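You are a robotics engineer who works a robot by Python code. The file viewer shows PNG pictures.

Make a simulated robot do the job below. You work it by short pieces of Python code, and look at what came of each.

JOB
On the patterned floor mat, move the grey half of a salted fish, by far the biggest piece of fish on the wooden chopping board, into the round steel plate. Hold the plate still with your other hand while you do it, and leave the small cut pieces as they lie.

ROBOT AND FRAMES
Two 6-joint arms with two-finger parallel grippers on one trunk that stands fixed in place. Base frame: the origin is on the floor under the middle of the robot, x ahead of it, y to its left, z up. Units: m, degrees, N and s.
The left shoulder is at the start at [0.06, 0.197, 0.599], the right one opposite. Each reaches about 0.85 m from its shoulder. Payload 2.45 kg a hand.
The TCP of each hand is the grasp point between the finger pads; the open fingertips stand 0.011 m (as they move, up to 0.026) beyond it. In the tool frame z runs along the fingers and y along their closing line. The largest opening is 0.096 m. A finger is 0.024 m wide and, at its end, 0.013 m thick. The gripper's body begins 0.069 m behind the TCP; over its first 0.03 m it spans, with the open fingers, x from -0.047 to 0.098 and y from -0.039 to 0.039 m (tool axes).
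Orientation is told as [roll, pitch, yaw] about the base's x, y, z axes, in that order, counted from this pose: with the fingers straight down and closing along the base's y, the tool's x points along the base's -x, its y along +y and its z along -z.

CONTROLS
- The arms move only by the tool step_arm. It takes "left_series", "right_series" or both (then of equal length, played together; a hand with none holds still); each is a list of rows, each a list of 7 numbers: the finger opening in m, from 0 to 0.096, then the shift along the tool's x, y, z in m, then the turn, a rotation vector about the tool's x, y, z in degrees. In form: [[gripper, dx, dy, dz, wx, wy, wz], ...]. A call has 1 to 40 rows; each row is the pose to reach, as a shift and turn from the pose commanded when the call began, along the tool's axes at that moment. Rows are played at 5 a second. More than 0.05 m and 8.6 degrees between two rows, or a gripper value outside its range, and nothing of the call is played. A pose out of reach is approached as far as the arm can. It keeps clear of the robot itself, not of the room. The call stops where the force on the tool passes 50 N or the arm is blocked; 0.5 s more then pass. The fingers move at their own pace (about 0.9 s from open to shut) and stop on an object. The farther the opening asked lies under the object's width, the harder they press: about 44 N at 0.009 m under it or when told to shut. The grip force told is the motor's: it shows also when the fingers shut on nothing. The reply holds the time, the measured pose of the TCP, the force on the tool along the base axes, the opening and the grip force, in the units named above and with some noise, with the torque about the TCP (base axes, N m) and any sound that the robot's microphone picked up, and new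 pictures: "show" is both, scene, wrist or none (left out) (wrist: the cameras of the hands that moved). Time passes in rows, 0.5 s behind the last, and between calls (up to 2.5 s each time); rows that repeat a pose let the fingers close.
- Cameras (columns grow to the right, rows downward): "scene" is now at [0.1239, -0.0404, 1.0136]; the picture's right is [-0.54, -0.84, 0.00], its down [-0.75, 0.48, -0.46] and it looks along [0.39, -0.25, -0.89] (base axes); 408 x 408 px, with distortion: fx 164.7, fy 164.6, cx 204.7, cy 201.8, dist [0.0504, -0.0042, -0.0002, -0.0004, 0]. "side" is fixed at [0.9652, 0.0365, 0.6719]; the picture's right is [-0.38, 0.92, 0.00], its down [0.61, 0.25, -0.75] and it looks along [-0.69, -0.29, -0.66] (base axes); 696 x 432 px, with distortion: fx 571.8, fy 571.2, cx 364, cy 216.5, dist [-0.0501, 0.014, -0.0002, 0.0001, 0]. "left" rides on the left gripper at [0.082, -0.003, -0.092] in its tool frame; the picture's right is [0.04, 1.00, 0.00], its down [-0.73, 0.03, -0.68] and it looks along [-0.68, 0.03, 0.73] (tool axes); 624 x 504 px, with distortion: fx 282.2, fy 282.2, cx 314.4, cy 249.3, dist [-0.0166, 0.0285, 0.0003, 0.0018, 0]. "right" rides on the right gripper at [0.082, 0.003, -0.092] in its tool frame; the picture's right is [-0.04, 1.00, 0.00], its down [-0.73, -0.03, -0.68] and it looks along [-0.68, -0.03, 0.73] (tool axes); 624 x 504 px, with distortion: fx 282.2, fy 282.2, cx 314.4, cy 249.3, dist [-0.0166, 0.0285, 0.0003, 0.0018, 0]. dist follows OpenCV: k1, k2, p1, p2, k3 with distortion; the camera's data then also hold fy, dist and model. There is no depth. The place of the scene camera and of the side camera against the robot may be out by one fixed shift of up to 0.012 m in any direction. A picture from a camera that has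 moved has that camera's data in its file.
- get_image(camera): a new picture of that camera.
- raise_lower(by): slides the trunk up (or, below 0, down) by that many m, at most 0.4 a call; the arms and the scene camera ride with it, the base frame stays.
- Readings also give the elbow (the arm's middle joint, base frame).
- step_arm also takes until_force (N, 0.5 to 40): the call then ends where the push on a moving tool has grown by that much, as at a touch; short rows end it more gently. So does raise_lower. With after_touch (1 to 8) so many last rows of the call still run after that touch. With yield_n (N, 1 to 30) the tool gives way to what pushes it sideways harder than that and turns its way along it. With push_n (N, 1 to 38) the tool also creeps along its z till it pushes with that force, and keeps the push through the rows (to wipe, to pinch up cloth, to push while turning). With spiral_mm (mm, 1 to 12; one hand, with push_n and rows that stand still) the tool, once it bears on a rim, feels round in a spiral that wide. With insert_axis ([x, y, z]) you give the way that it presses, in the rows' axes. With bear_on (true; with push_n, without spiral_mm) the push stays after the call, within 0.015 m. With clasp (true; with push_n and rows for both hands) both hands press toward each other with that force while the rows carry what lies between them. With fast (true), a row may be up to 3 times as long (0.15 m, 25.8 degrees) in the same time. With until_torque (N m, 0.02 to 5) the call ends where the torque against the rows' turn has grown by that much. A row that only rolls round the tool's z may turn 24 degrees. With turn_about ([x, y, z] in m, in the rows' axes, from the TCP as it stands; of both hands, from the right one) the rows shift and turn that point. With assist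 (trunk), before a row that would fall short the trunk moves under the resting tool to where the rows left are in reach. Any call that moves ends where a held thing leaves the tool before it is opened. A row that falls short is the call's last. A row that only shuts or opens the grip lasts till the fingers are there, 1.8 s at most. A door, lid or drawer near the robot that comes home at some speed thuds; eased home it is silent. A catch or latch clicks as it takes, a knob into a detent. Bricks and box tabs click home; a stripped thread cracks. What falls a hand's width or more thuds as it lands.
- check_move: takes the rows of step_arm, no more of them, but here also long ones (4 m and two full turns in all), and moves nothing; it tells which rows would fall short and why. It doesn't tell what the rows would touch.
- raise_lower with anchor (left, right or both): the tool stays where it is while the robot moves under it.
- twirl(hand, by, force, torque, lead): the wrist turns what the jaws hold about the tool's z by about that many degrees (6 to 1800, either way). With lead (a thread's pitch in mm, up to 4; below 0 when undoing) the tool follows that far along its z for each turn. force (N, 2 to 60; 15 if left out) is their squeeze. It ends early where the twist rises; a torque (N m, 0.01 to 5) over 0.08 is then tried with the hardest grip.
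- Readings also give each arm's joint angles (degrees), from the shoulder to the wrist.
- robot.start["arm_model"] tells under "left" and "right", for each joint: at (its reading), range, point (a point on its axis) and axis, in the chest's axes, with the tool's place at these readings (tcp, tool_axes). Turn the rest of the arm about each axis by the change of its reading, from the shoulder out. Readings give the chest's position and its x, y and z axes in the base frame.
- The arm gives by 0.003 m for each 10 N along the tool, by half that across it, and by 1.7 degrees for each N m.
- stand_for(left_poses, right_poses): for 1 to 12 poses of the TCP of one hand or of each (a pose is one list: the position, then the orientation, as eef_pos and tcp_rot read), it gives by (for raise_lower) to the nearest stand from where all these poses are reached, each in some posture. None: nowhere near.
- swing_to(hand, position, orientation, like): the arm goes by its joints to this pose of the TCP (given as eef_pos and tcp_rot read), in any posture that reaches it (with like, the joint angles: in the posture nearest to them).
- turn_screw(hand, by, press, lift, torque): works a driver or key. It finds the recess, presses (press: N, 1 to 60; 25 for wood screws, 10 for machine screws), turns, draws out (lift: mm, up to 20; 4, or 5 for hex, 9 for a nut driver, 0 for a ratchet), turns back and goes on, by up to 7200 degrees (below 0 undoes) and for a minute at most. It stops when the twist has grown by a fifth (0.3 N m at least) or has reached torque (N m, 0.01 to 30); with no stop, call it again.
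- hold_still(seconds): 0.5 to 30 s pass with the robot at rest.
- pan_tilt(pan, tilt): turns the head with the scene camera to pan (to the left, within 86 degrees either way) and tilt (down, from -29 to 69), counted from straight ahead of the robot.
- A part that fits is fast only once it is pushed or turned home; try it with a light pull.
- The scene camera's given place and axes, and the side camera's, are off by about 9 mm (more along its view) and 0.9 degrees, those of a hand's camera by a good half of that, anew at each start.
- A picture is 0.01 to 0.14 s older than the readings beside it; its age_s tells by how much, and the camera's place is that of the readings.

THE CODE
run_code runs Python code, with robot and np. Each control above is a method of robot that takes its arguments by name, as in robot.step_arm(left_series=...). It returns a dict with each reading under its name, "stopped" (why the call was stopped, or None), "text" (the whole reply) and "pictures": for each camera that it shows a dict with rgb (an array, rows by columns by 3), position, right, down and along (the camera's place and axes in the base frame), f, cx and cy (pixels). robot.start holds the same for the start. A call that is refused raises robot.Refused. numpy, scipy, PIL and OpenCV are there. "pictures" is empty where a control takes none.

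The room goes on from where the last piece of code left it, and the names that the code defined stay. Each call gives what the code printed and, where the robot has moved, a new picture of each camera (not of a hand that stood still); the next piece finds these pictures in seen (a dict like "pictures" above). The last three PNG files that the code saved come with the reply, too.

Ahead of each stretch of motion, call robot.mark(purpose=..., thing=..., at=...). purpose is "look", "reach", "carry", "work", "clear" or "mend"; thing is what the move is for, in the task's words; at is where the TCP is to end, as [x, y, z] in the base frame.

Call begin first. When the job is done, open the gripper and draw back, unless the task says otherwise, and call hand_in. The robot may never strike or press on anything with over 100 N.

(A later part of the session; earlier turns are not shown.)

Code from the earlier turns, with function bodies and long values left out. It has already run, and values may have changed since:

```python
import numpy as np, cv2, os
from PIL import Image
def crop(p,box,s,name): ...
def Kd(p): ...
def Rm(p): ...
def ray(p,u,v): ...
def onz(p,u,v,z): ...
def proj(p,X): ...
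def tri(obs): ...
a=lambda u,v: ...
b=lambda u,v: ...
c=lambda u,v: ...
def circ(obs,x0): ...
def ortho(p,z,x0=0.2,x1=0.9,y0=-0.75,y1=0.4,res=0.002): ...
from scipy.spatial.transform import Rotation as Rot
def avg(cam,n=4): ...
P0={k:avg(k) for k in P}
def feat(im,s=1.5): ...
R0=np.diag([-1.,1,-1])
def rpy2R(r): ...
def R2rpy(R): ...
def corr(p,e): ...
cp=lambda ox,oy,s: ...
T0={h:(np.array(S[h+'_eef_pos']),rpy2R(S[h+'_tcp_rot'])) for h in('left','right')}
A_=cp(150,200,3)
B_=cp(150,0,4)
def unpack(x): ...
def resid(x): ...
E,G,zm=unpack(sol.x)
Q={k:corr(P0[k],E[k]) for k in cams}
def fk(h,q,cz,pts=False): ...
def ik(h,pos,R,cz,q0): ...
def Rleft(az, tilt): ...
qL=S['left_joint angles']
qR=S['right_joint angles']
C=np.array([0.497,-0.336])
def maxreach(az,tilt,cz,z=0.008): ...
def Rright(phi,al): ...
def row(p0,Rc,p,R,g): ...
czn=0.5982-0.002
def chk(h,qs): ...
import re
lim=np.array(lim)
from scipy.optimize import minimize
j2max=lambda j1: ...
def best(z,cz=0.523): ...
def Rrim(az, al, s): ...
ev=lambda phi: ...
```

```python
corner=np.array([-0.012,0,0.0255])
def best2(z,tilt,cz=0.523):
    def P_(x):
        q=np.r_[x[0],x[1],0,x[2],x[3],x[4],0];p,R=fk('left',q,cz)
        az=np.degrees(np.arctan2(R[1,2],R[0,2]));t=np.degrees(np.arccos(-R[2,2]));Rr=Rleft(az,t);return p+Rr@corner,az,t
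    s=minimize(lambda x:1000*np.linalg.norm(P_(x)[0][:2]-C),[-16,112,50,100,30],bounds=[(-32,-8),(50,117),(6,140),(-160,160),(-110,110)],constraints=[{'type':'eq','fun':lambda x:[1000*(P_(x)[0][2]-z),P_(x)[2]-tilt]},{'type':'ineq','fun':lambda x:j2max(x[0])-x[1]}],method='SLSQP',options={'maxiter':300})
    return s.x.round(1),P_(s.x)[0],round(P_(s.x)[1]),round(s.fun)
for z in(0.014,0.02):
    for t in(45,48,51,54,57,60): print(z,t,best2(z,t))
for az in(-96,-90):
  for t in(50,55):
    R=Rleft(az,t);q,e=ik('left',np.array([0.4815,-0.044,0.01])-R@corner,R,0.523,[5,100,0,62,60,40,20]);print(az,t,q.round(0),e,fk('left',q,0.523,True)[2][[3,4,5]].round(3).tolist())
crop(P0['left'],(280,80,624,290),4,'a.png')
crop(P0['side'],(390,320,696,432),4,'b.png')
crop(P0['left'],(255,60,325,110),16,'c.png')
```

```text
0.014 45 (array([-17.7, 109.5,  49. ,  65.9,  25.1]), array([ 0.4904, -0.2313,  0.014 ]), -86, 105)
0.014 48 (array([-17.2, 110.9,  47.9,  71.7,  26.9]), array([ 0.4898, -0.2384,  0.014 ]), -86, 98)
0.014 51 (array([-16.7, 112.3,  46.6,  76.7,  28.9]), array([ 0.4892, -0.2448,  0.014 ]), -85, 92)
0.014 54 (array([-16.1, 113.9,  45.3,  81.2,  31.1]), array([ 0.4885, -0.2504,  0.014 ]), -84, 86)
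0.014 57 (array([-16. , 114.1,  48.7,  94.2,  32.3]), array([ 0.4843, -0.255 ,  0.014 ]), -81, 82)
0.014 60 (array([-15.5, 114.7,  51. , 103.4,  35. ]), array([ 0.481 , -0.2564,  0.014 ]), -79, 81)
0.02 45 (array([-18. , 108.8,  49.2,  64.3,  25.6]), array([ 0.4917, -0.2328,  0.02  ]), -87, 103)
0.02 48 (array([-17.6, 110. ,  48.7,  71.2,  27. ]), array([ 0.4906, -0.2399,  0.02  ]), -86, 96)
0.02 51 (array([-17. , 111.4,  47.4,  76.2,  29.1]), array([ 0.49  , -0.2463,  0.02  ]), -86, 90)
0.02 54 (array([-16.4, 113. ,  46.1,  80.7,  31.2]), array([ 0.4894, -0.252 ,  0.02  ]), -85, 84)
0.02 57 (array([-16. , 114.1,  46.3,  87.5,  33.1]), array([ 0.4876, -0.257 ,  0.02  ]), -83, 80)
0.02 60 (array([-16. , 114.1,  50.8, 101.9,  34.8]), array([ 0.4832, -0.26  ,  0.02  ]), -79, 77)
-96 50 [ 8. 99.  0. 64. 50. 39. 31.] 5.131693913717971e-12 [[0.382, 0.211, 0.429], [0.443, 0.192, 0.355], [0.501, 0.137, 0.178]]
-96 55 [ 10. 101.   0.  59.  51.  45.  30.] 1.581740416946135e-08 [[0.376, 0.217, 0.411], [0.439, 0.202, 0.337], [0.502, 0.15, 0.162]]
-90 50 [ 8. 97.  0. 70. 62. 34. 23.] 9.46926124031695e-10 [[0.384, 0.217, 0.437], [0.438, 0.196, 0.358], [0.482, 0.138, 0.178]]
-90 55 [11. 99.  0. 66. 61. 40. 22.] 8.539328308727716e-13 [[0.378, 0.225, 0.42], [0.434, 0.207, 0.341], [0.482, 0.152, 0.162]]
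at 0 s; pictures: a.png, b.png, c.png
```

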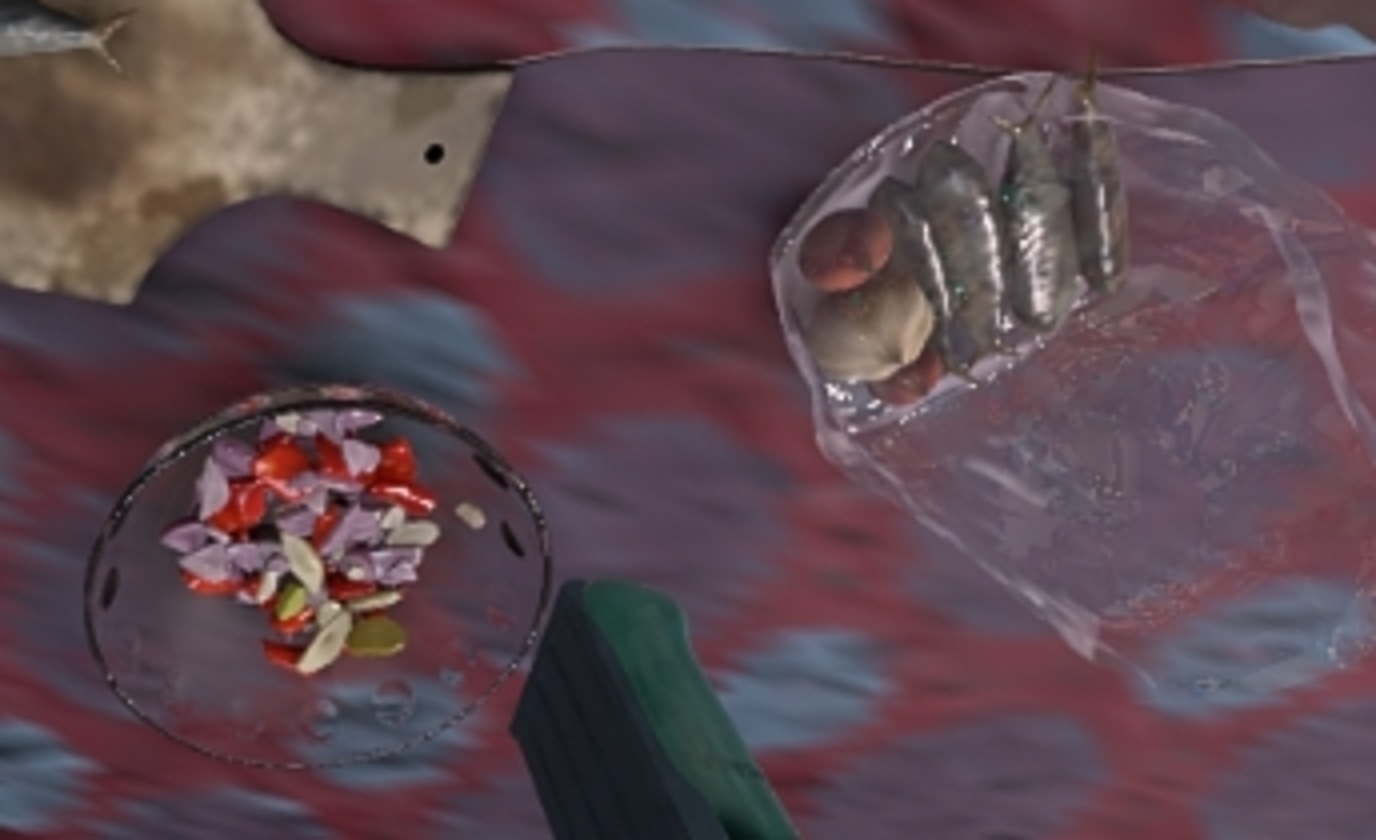

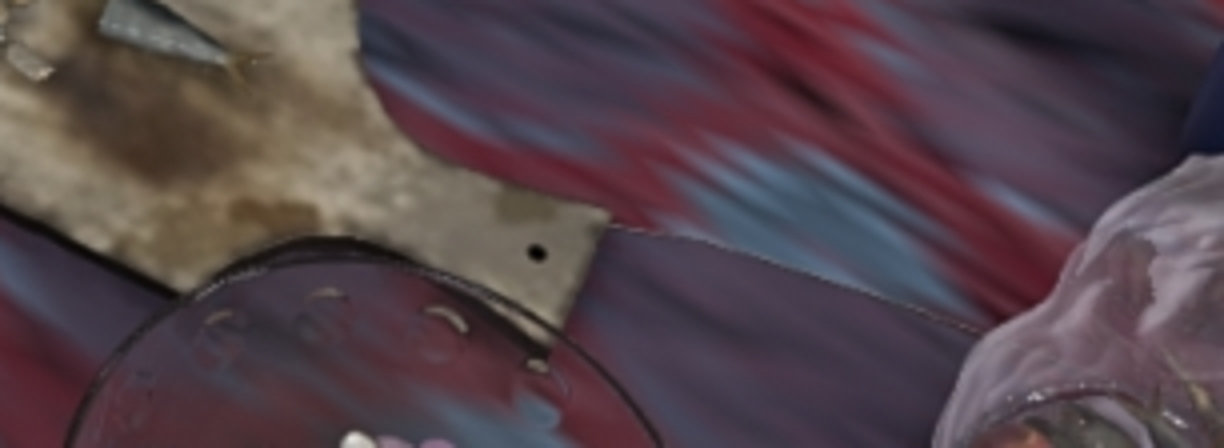

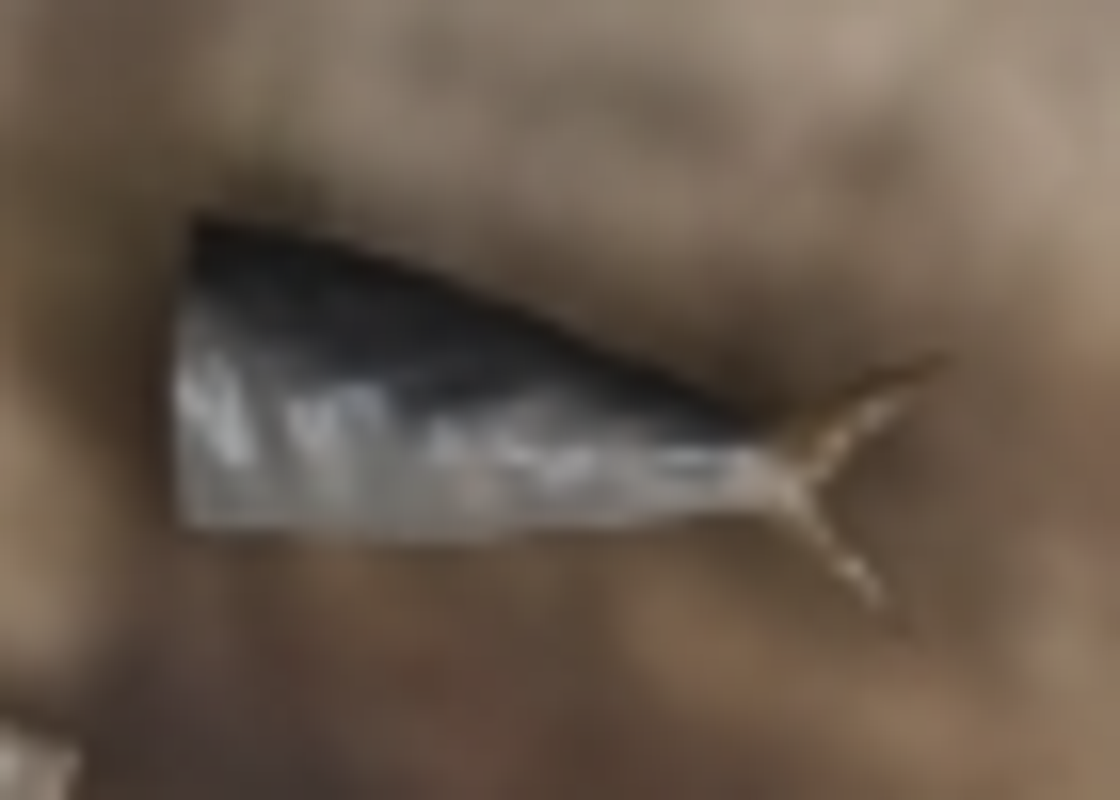

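```python
A2=cp(280,80,4);B2=cp(390,320,4);F_=cp(255,60,16);SC=cp(90,160,6)
print('bowl',circ([(Q['left'],*A2(*q)) for q in[(85,590),(130,485),(230,415),(340,385),(470,430),(552,560),(500,690),(400,752),(290,768),(150,725)]]+[(Q['side'],*B2(*q)) for q in[(68,440),(110,355),(200,288),(340,252),(480,285),(600,365),(660,440)]],[.65,.05,.08,.08]))
print('bag edge',[onz(Q['left'],*A2(772,265),z) for z in(0.02,0.05,0.08)],[onz(Q['scene'],*SC(252,535),z) for z in(0.02,0.05,0.08)])
print('bag top',[onz(Q['side'],*B2(1190,158),z) for z in(0.04,0.07,0.1,0.13)],[onz(Q['left'],*A2(1040,72),z) for z in(0.04,0.07,0.1,0.13)])
for q in[(195,215),(180,525),(400,265),(380,540),(600,355),(580,530),(760,430),(750,510),(950,352),(885,610)]: print(q,onz(Q['left'],*F_(*q),0.014))
print('pieces',[onz(Q['left'],*B_(*q),0.014) for q in[(440,435),(385,335),(335,298),(165,450),(310,545)]])
```

```text
bowl (array([0.6591, 0.0489, 0.0663, 0.0884]), np.float64(0.0013124591997448018))
bag edge [array([0.5406, 0.1923, 0.02  ]), array([0.5291, 0.1751, 0.05  ]), array([0.5176, 0.1579, 0.08  ])] [array([0.5238, 0.1945, 0.02  ]), array([0.5117, 0.1868, 0.05  ]), array([0.4995, 0.1791, 0.08  ])]
bag top [array([0.4234, 0.2604, 0.04  ]), array([0.4498, 0.2494, 0.07  ]), array([0.4762, 0.2383, 0.1   ]), array([0.5026, 0.2273, 0.13  ])] [array([0.4758, 0.2323, 0.04  ]), array([0.4691, 0.2108, 0.07  ]), array([0.4623, 0.1893, 0.1   ]), array([0.4555, 0.1678, 0.13  ])]
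(195, 215) [ 0.4668 -0.0829  0.014 ]
(180, 525) [ 0.4874 -0.0855  0.014 ]
(400, 265) [ 0.4694 -0.0678  0.014 ]
(380, 540) [ 0.4878 -0.0701  0.014 ]
(600, 355) [ 0.4746 -0.053   0.014 ]
(580, 530) [ 0.4865 -0.0547  0.014 ]
(760, 430) [ 0.4792 -0.0409  0.014 ]
(750, 510) [ 0.4846 -0.0416  0.014 ]
(950, 352) [ 0.4734 -0.0266  0.014 ]
(885, 610) [ 0.4912 -0.031   0.014 ]
pieces [array([ 0.5062, -0.0948,  0.014 ]), array([ 0.4786, -0.1089,  0.014 ]), array([ 0.4696, -0.1226,  0.014 ]), array([ 0.5143, -0.1841,  0.014 ]), array([ 0.5429, -0.1423,  0.014 ])]
at 0 s; pictures: none, as the robot has not moved
```

```python
def show(r):
    print(r['text'])
robot.mark(purpose='reach',thing='round steel plate and half salted fish',at=[0.4015,-0.4056,0.161])
r=robot.raise_lower(by=-0.074);show(r)
```

```text
clock: 1.5
left_eef_pos: [0.4825, -0.0237, 0.2347]
left_tcp_rot: [0.1, 0.2, -0.1]
left_contact_force: [0.7, -0.2, -0.4]
left_torque: [0.01, -0.01, -0.01]
left_grip_width: 0.096
left_gripper_force: 0.0
left_joint angles: [-23.5, 64.7, 0.0, 92.4, -32.6, 35.7, 52.2]
left_elbow: [0.3514, 0.1182, 0.6714]
right_eef_pos: [0.4019, -0.4059, 0.1618]
right_tcp_rot: [0.0, 0.0, 0.1]
right_contact_force: [0.5, -0.6, 0.1]
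right_torque: [0.01, -0.01, 0.0]
right_grip_width: 0.0959
right_gripper_force: 0.0
right_joint angles: [35.4, 49.6, 0.0, 107.9, -57.7, 19.3, 19.0]
right_elbow: [0.2848, -0.415, 0.6471]
trunk travel left (down, up): [0.0, 0.59]
chest position: [-0.0, 0.0005, 0.5235]
chest axes: [[1.0, 0.0, -0.0007], [0.0, 1.0, 0.0], [0.0007, 0.0, 1.0]]
head pan, tilt: [-32.6, 62.6]
at 1 s; pictures: scene, right, left, side
```

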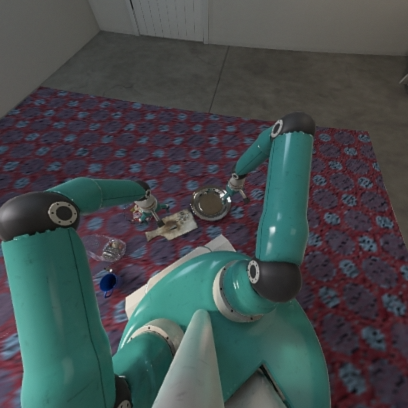

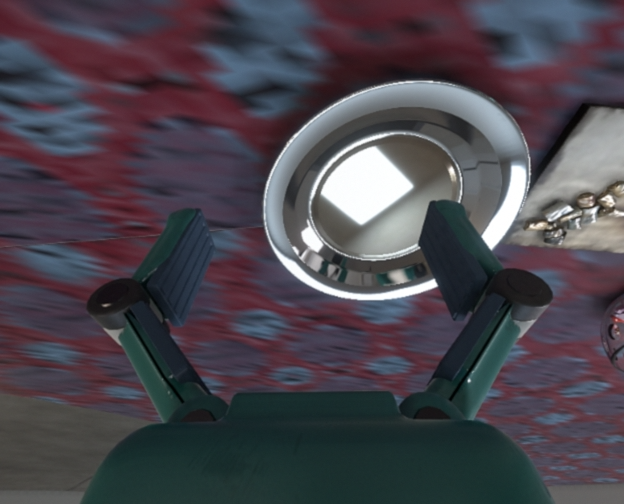

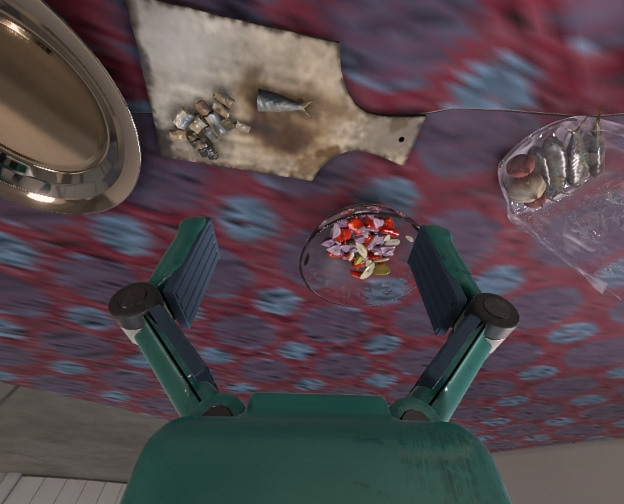

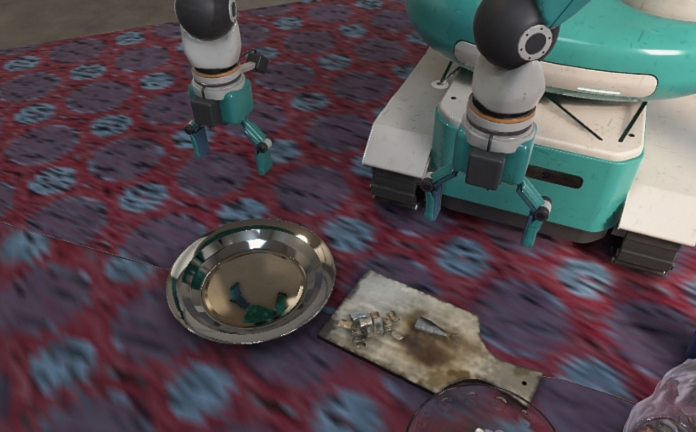

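```python
P1={k:avg(k) for k in('left','right','side')}
T1={h:(np.array(r[h+'_eef_pos']),rpy2R(r[h+'_tcp_rot'])) for h in('left','right')}
CMD={h:(T1[h][0].copy(),T1[h][1].copy()) for h in T1}
last=r
def rows(h,poses): return [row(*CMD[h],p,R,g) for p,R,g in poses]
cz=0.5225
PHI,AL=-130,30
Rr,er_=Rright(PHI,AL);pr=np.r_[C,0.029]+er_*0.124-0.011*Rr[:,2]
Rg=Rleft(-95,56);pg=np.array([0.481,-0.048,0.010])-Rg@corner
print(robot.check_move(left_series=rows('left',[(pg+[0,0,0.05],Rg,.03),(pg,Rg,.03)]),right_series=rows('right',[(pr-0.04*Rr[:,2],Rr,.02),(pr,Rr,.02)]))['text'])
for t,az,x_ in((54,-84,0.4885),(56,-82,0.486),(58,-80,0.483),(56,-78,0.48),(56,-86,0.495)):
    Rp=Rleft(az,t);ys=np.arange(-0.24,-0.28,-0.002)
    ps=[(pg,Rg,.01),(pg+[0,0,0.05],Rg,.01),(np.array([x_,-0.24,0.06])-Rp@corner,Rp,.01)]+[(np.array([x_,y,0.018])-Rp@corner,Rp,.01) for y in ys]
    tx=robot.check_move(left_series=rows('left',ps),right_series=rows('right',[(pr,Rr,.02)]*len(ps)))['text']
    k=int(re.search(r'row (\d+)',tx).group(1));print(t,az,k,ys[k-4],tx[tx.find('('):][:100])
Q1={k:corr(P1[k],E[k]) for k in P1}
def draw(p,pts,box,s,name,col=(0,255,0)):
    im=np.array(Image.fromarray(p['rgb']).crop(box).resize(((box[2]-box[0])*s,(box[3]-box[1])*s),Image.BICUBIC))
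    for uv in proj(p,np.array(pts)):
        q=(uv+0.5-box[:2])*s-0.5
        if np.abs(q).max()<1e4: cv2.circle(im,(int(round(q[0])),int(round(q[1]))),2,col,-1)
    Image.fromarray(im).save(name)
ring=lambda c,z,r,n=72:[np.r_[c,z]+r*ev(a) for a in np.arange(0,360,360/n)]
PL=ring(C,0.0264,0.124)+ring(C,0.0215,0.105)+ring(C,0.002,0.078)
draw(Q1['right'],PL,(240,60,560,320),4,'a.png');draw(Q1['side'],PL,(155,205,345,355),6,'b.png')
```

```text
every row is in reach
54 -84 13 -0.258 (row 13: the arm would meet the robot's body; short by 0.004 m and 0.0 degrees; no clear posture rea
56 -82 15 -0.262 (row 15: the arm would meet the robot's body; short by 0.005 m and 0.0 degrees; no clear posture rea
58 -80 16 -0.264 (row 16: the arm would meet the robot's body; short by 0.005 m and 0.0 degrees; no clear posture rea
56 -78 13 -0.258 (row 13: the arm would meet the robot's body; short by 0.003 m and 0.0 degrees; no clear posture rea
56 -86 14 -0.26 (row 14: the arm would meet the robot's body; short by 0.005 m and 0.0 degrees; no clear posture rea
at 1 s; pictures: scene, side, a.png, b.png
```

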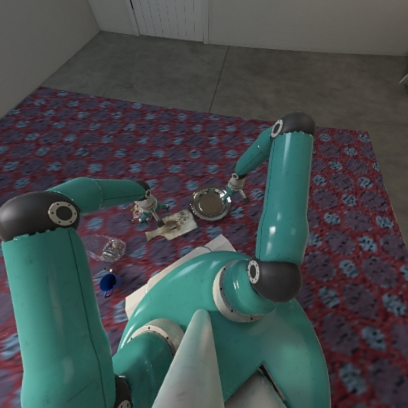

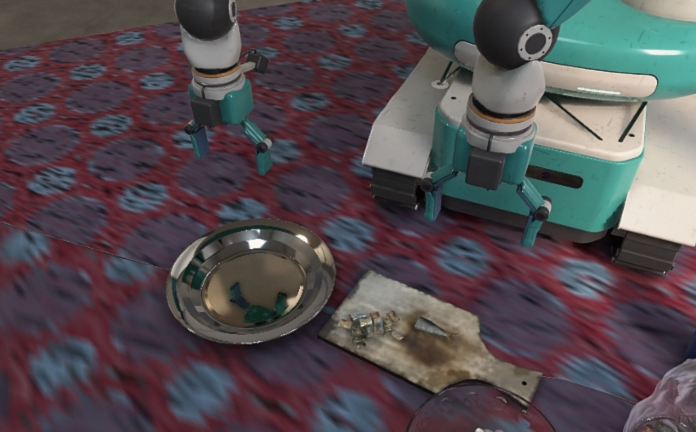

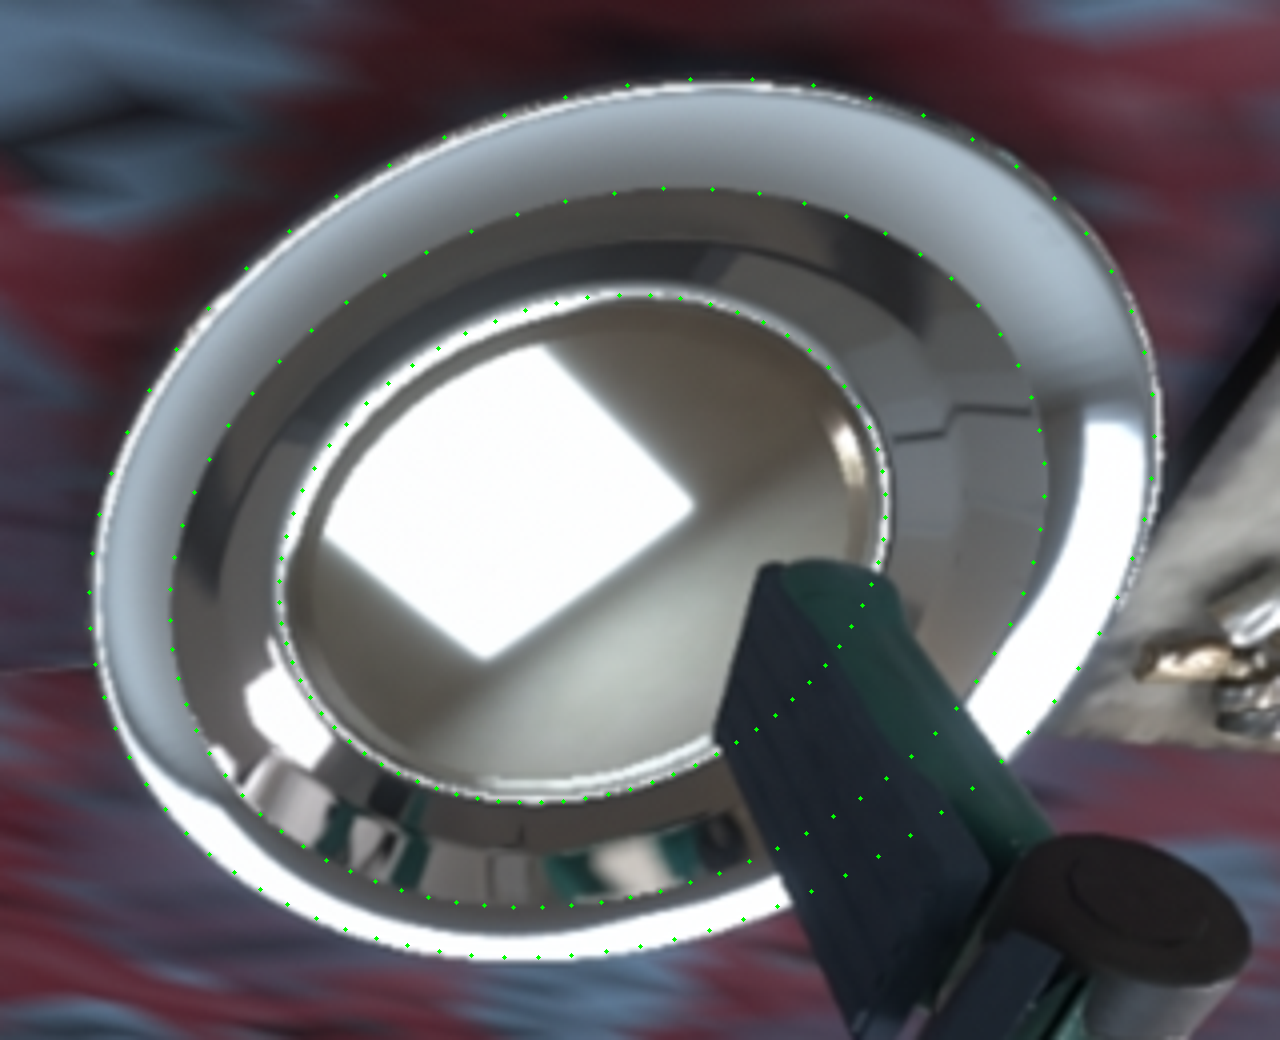

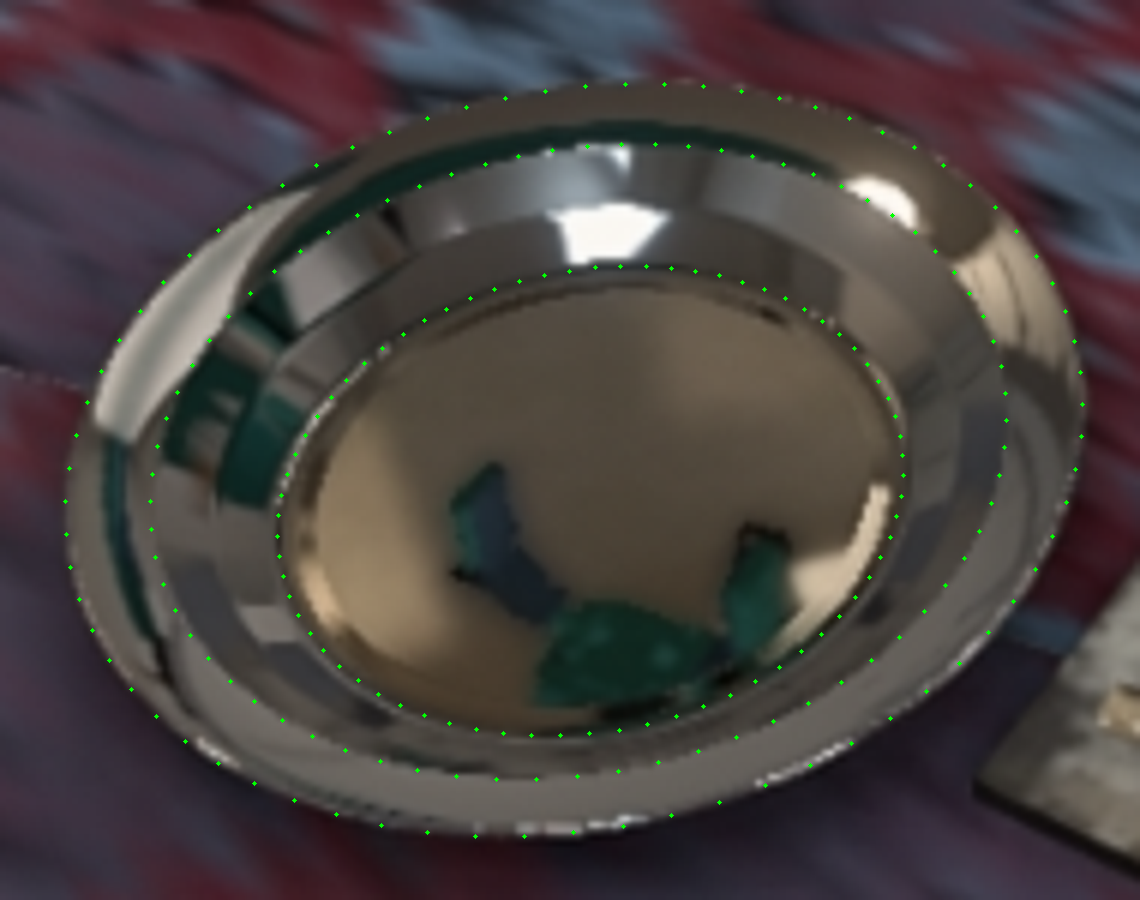

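```python
sm=lambda s:s*s*(3-2*s)
def slerp(Ra,Rb,s): return Ra@Rot.from_rotvec(s*Rot.from_matrix(Ra.T@Rb).as_rotvec()).as_matrix()
GR={'left':0.096,'right':0.096}
def line(h,p,R,g,n):
    p0,Rc=CMD[h];return [(p0+(p-p0)*sm(i/n),slerp(Rc,R,sm(i/n)),GR[h]+(g-GR[h])*min(1,i/(0.7*n))) for i in range(1,n+1)]
def go(left=None,right=None,**kw):
    global last
    a_={}
    if left: a_['left_series']=rows('left',left)
    if right: a_['right_series']=rows('right',right)
    r=robot.step_arm(**a_,**kw);last=r
    for h,ps in(('left',left),('right',right)):
        if ps:
            GR[h]=ps[-1][2]
            CMD[h]=(np.array(ps[-1][0]),ps[-1][1]) if not r['stopped'] else (np.array(r[h+'_eef_pos']),rpy2R(r[h+'_tcp_rot']))
            print(h,'aim',ps[-1][0],R2rpy(ps[-1][1]).round(1))
    print(r['text']);return r
Lp=line('left',pg+[0,0.008,0.04],Rg,0.034,19)
Rp_=line('right',pr-0.035*Rr[:,2]+[0,0,0.002],Rr,0.02,19)
for h,ps,q in(('left',Lp,qL),('right',Rp_,qR)):
    qs=[]
    for p,R,g in ps: q,e=ik(h,p,R,cz,q);qs.append(q)
    print(h,np.abs(np.diff(qs,axis=0)).max(0),qs[-1])
t=robot.check_move(left_series=rows('left',Lp),right_series=rows('right',Rp_))['text'];print(t)
if t.startswith('every'):
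    robot.mark(purpose='reach',thing='round steel plate (right hand) and half salted fish (left hand)',at=list(map(float,Rp_[-1][0])))
    r=go(Lp,Rp_)
```

```text
left [2.7148 2.3162 0.     1.6722 7.0933 0.9433 2.3428] [ 9.6514 93.4841  0.     70.5304 55.6158 43.0699 25.7049]
right [ 2.7216  3.2551  0.      4.6641 15.852   5.3431 15.3558] [ 67.7499  84.7525   0.      54.2097  48.1493  67.042  -64.8327]
every row is in reach
left aim [ 0.4823 -0.0256  0.0742] [-0. 56. 85.]
right aim [ 0.3917 -0.4615  0.054 ] [ 60.   0. -40.]
clock: 6.5
left_eef_pos: [0.484, -0.024, 0.0756]
left_tcp_rot: [-0.3, 55.9, 84.7]
left_contact_force: [0.0, -0.4, -0.7]
left_torque: [0.0, -0.05, -0.02]
left_grip_width: 0.0353
left_gripper_force: 0.0
left_joint angles: [9.7, 93.1, 0.0, 70.9, 55.9, 43.0, 25.3]
left_elbow: [0.3865, 0.2289, 0.4561]
right_eef_pos: [0.3922, -0.4599, 0.0538]
right_tcp_rot: [60.2, 0.2, -39.8]
right_contact_force: [0.0, 1.1, -0.3]
right_torque: [-0.01, 0.01, 0.0]
right_grip_width: 0.0213
right_gripper_force: 0.2
right_joint angles: [67.8, 84.5, 0.0, 54.6, 48.2, 67.2, -64.9]
right_elbow: [0.1849, -0.4864, 0.4125]
left joints allow a turn about the tool's z of: [190.0, -140.0]
right joints allow a turn about the tool's z of: [230.0, -100.0]
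trunk travel left (down, up): [0.0, 0.59]
chest position: [-0.0, 0.0005, 0.5235]
chest axes: [[1.0, 0.0, -0.0006], [0.0, 1.0, 0.0], [0.0006, 0.0, 1.0]]
head pan, tilt: [-32.6, 62.6]
at 7 s; pictures: scene, right, left, side
```

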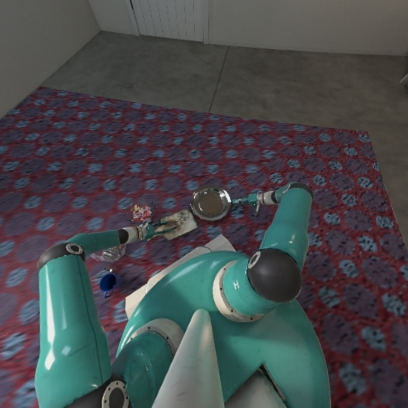

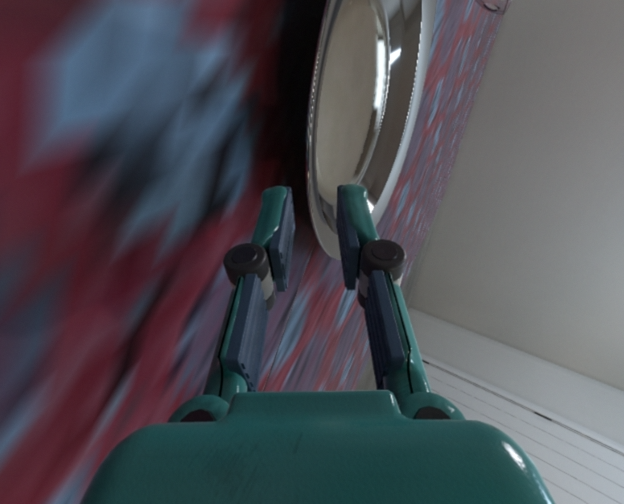

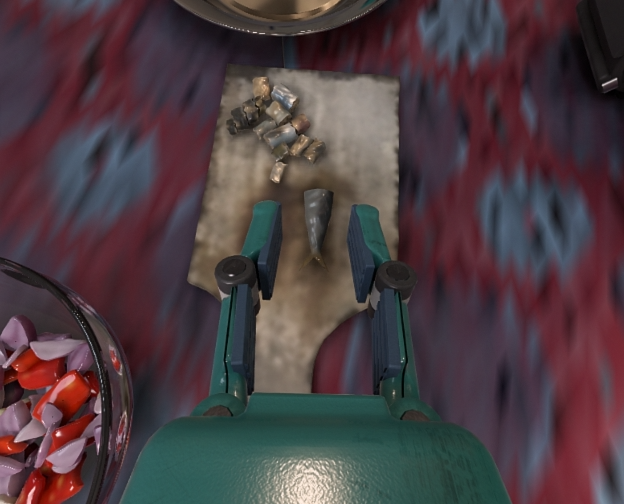

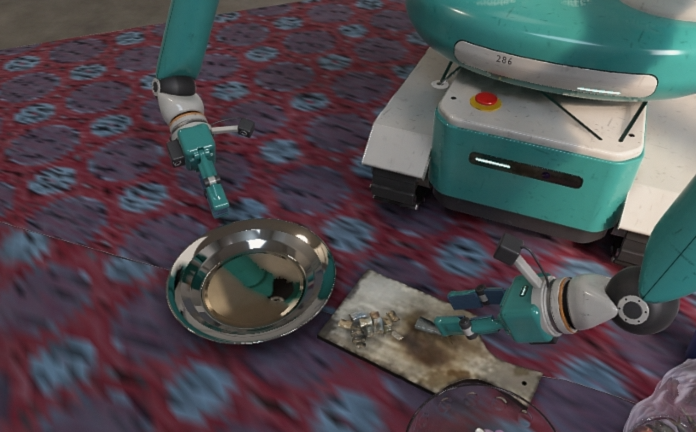

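```python
P2={k:avg(k) for k in('left','right','side')};Q2={k:corr(P2[k],E[k]) for k in P2}
T2={h:(np.array(r[h+'_eef_pos']),rpy2R(r[h+'_tcp_rot'])) for h in('left','right')}
for h in T2: print(h,T2[h][1].T@(P2[h]['position']-T2[h][0]),T2[h][1].T@P2[h]['along'],'|',T1[h][1].T@(P1[h]['position']-T1[h][0]),'| cmd',CMD[h][1].T@(P2[h]['position']-CMD[h][0]))
def tips(T,w,z=0.0255): return [T[0]+T[1]@[sx*0.012,sy*w/2,z] for sx in(-1,1) for sy in(-1,1)]
draw(Q2['right'],PL+tips(T2['right'],0.0213),(210,0,450,300),4,'a.png')
fishp=[[0.4668,-0.0829,0.014],[0.4874,-0.0855,0.014],[0.482,-0.0388,0.0141],[0.4734,-0.0266,0.014],[0.4912,-0.031,0.014],[0.4865,-0.1434,0.0124]]
draw(Q2['left'],fishp+tips(T2['left'],0.0353),(250,160,380,290),8,'b.png')
crop(P1['left'],(250,78,325,128),16,'c.png')
```

```text
left [ 0.0801 -0.0023 -0.0913] [-0.6766  0.0262  0.7358] | [ 0.0815 -0.0029 -0.0927] | cmd [ 0.0804 -0.0036 -0.0934]
right [ 0.0824  0.0042 -0.0931] [-0.68   -0.0296  0.7326] | [ 0.0799  0.0043 -0.0932] | cmd [ 0.0826  0.0046 -0.092 ]
at 7 s; pictures: a.png, b.png, c.png
```

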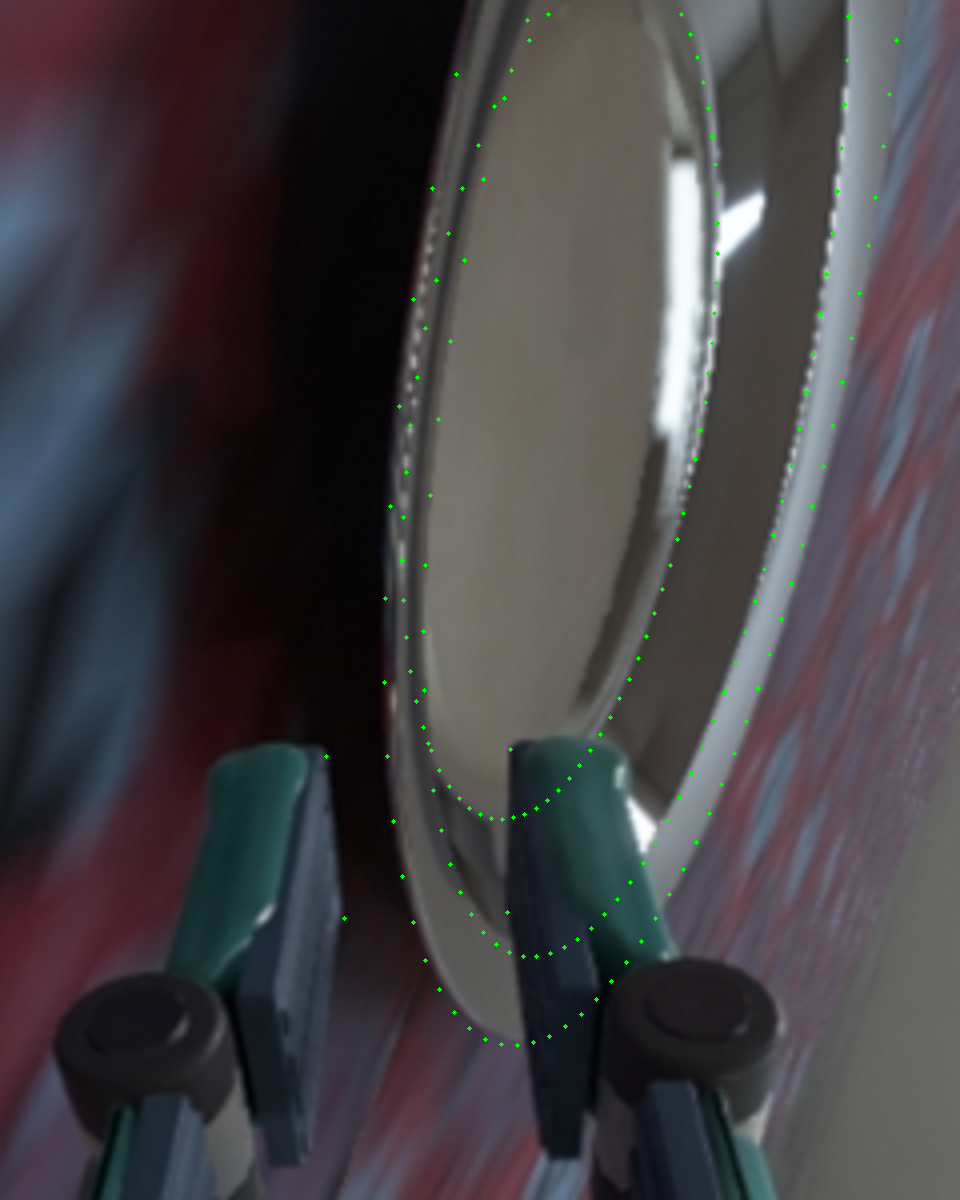

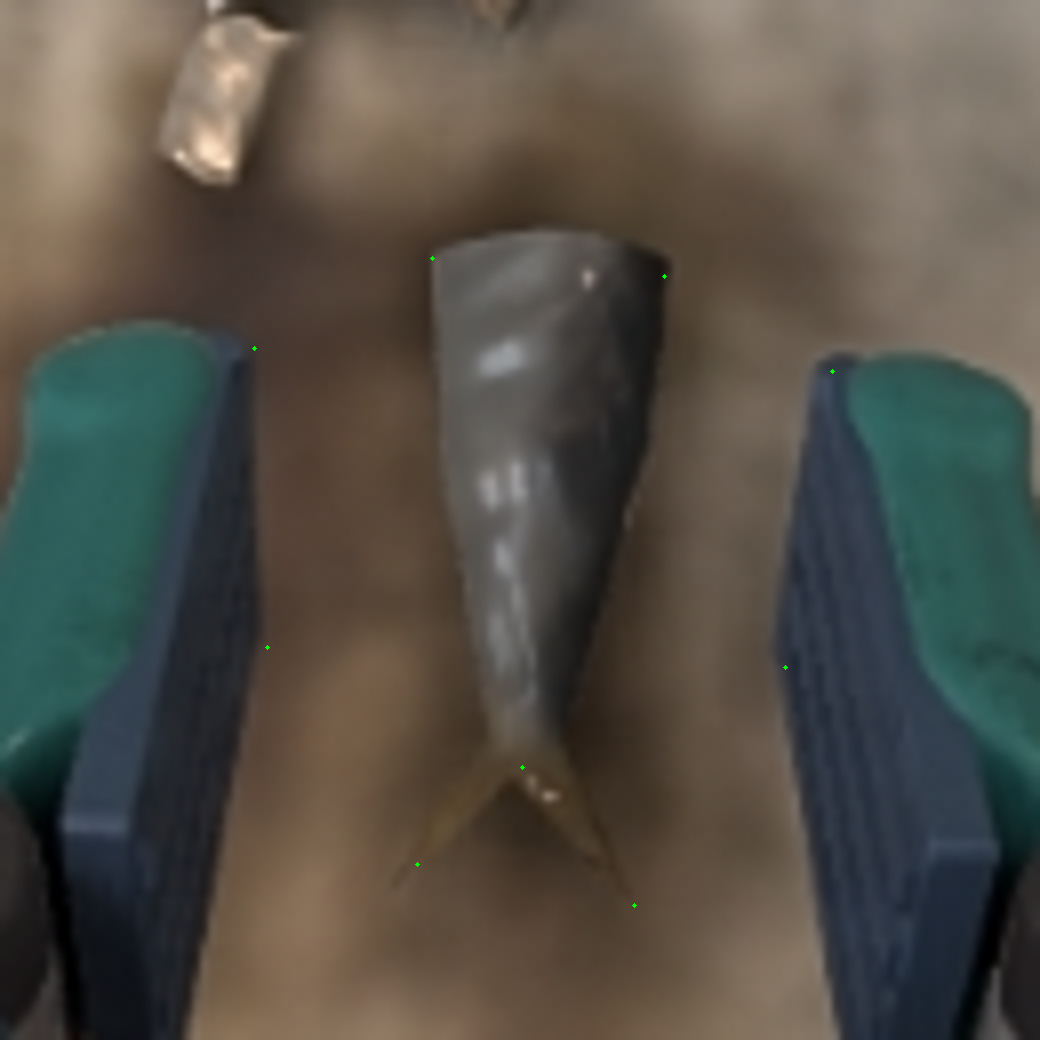

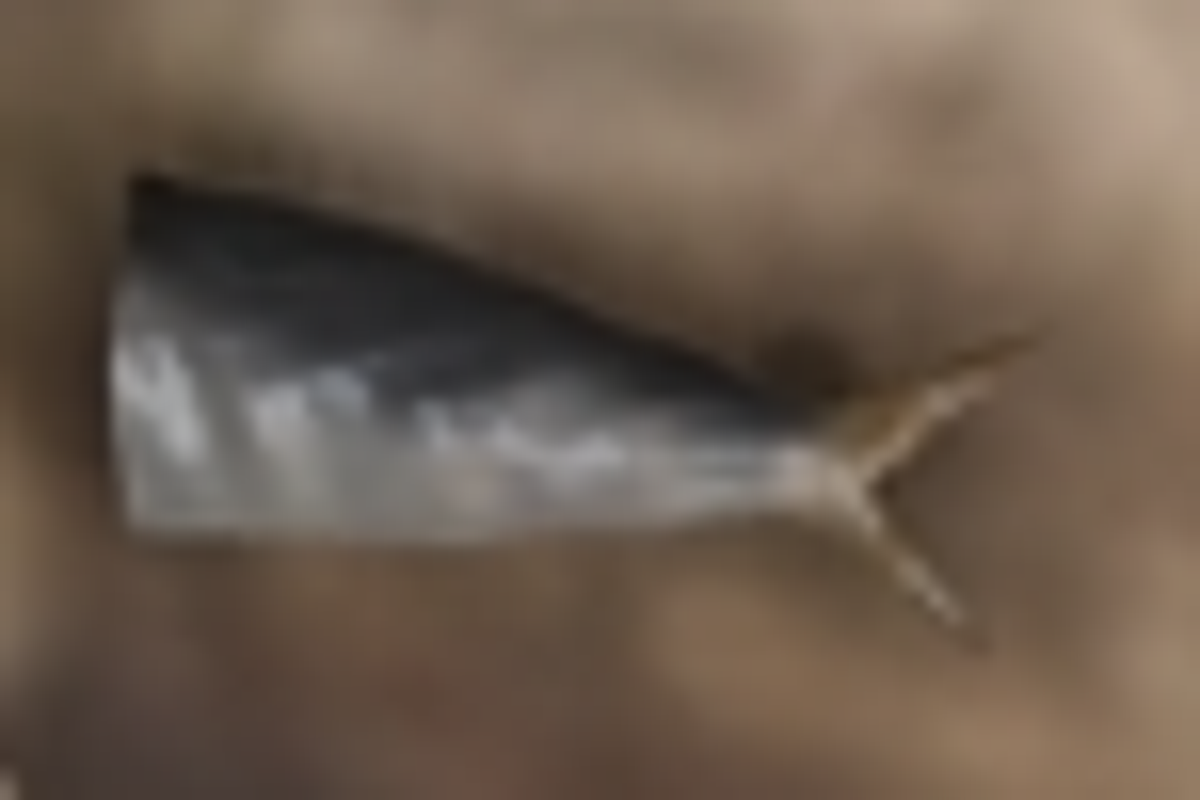

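```python
def toolfromcam(h,q):
    Rc0=Rm(Q[h]);R=Rm(q)@Rc0.T@T0[h][1];p=q['position']+Rm(q)@Rc0.T@(T0[h][0]-Q[h]['position']);return p,R
for h in('left','right'):
    p,R=toolfromcam(h,Q2[h]);print(h,p,R2rpy(R),'cmd',CMD[h][0],'read',T2[h][0])
p,R=toolfromcam('right',Q2['right'])
for rr,z in((0.124,0.0264),(0.105,0.0215)): print('rim in tool',R.T@(np.r_[C,z]+rr*ev(PHI)-p))
print('lower tip outer corner after advance',p+R@[0,-0.01-0.013,0.026+0.035])
G2=cp(250,160,8);G1=cp(250,78,16);G0=F_
for n,u2,u1,u0,us in(('cutA',(668,262),(135,175),(195,215),(808,351)),('cutB',(431,255),(128,528),(180,525),(795,385)),('fork',(515,778),(868,482),(810,485),None),('tipA',(634,900),(1045,325),(950,352),None),('tipB',(395,885),(975,640),(890,615),None)):
    ob=[(Q2['left'],*G2(*u2)),(Q1['left'],*G1(*u1)),(Q['left'],*G0(*u0))]+([(Q['side'],*A_(*us))] if us else [])
    print(n,tri(ob))
# board height by plane sweep
def patch(q,z,b): return cv2.cvtColor(ortho(q,z,*b,res=0.0005),cv2.COLOR_RGB2GRAY).astype(np.float32)
hp=lambda i:cv2.GaussianBlur(i,(0,0),2)-cv2.GaussianBlur(i,(0,0),12)
for b in((0.42,0.46,-0.17,-0.09),(0.51,0.55,-0.125,-0.085)):
  for z in(0.004,0.008,0.012):
    a1=hp(patch(Q1['left'],z,(b[0]-.005,b[1]+.005,b[2]-.005,b[3]+.005)));a2=hp(patch(Q2['left'],z,b));Rr_=cv2.matchTemplate(a1,a2,cv2.TM_CCOEFF_NORMED);_,mx,_,l=cv2.minMaxLoc(Rr_);print(b,z,round(mx,2),(np.array(l)-10)*0.5)
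crop(P2['left'],(210,55,350,195),7,'a.png');crop(P1['left'],(160,80,260,170),10,'b.png');crop(P2['side'],(400,220,696,400),4,'c.png')
```

```text
left [ 0.4842 -0.0257  0.0742] [-0.19   56.0212 84.9249] cmd [ 0.4823 -0.0256  0.0742] read [ 0.484  -0.024   0.0756]
right [ 0.3902 -0.4593  0.0543] [ 60.1701   0.1969 -39.9844] cmd [ 0.3917 -0.4615  0.054 ] read [ 0.3922 -0.4599  0.0538]
rim in tool [-0.0027 -0.0047  0.0478]
rim in tool [-0.0027  0.0005  0.0667]
lower tip outer corner after advance [ 0.4167 -0.4274  0.004 ]
cutA (array([ 0.4665, -0.0838,  0.0136]), [0.0005, 0.0004, 0.001, 0.0004])
cutB (array([ 0.4873, -0.0854,  0.0134]), [0.0007, 0.0011, 0.0003, 0.0018])
fork (array([ 0.4825, -0.0377,  0.0136]), [0.0003, 0.0006, 0.0007])
tipA (array([ 0.4732, -0.027 ,  0.0127]), [0.0003, 0.0005, 0.0006])
tipB (array([ 0.4934, -0.0307,  0.0071]), [0.0002, 0.0003, 0.0001])
(0.42, 0.46, -0.17, -0.09) 0.004 0.92 [1.  0.5]
(0.42, 0.46, -0.17, -0.09) 0.008 0.91 [-0.5 -1. ]
(0.42, 0.46, -0.17, -0.09) 0.012 0.9 [-1.5 -2.5]
(0.51, 0.55, -0.125, -0.085) 0.004 0.94 [0.5 0. ]
(0.51, 0.55, -0.125, -0.085) 0.008 0.92 [-0.5 -1. ]
(0.51, 0.55, -0.125, -0.085) 0.012 0.87 [-1.5 -1.5]
at 7 s; pictures: a.png, b.png, c.png
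```

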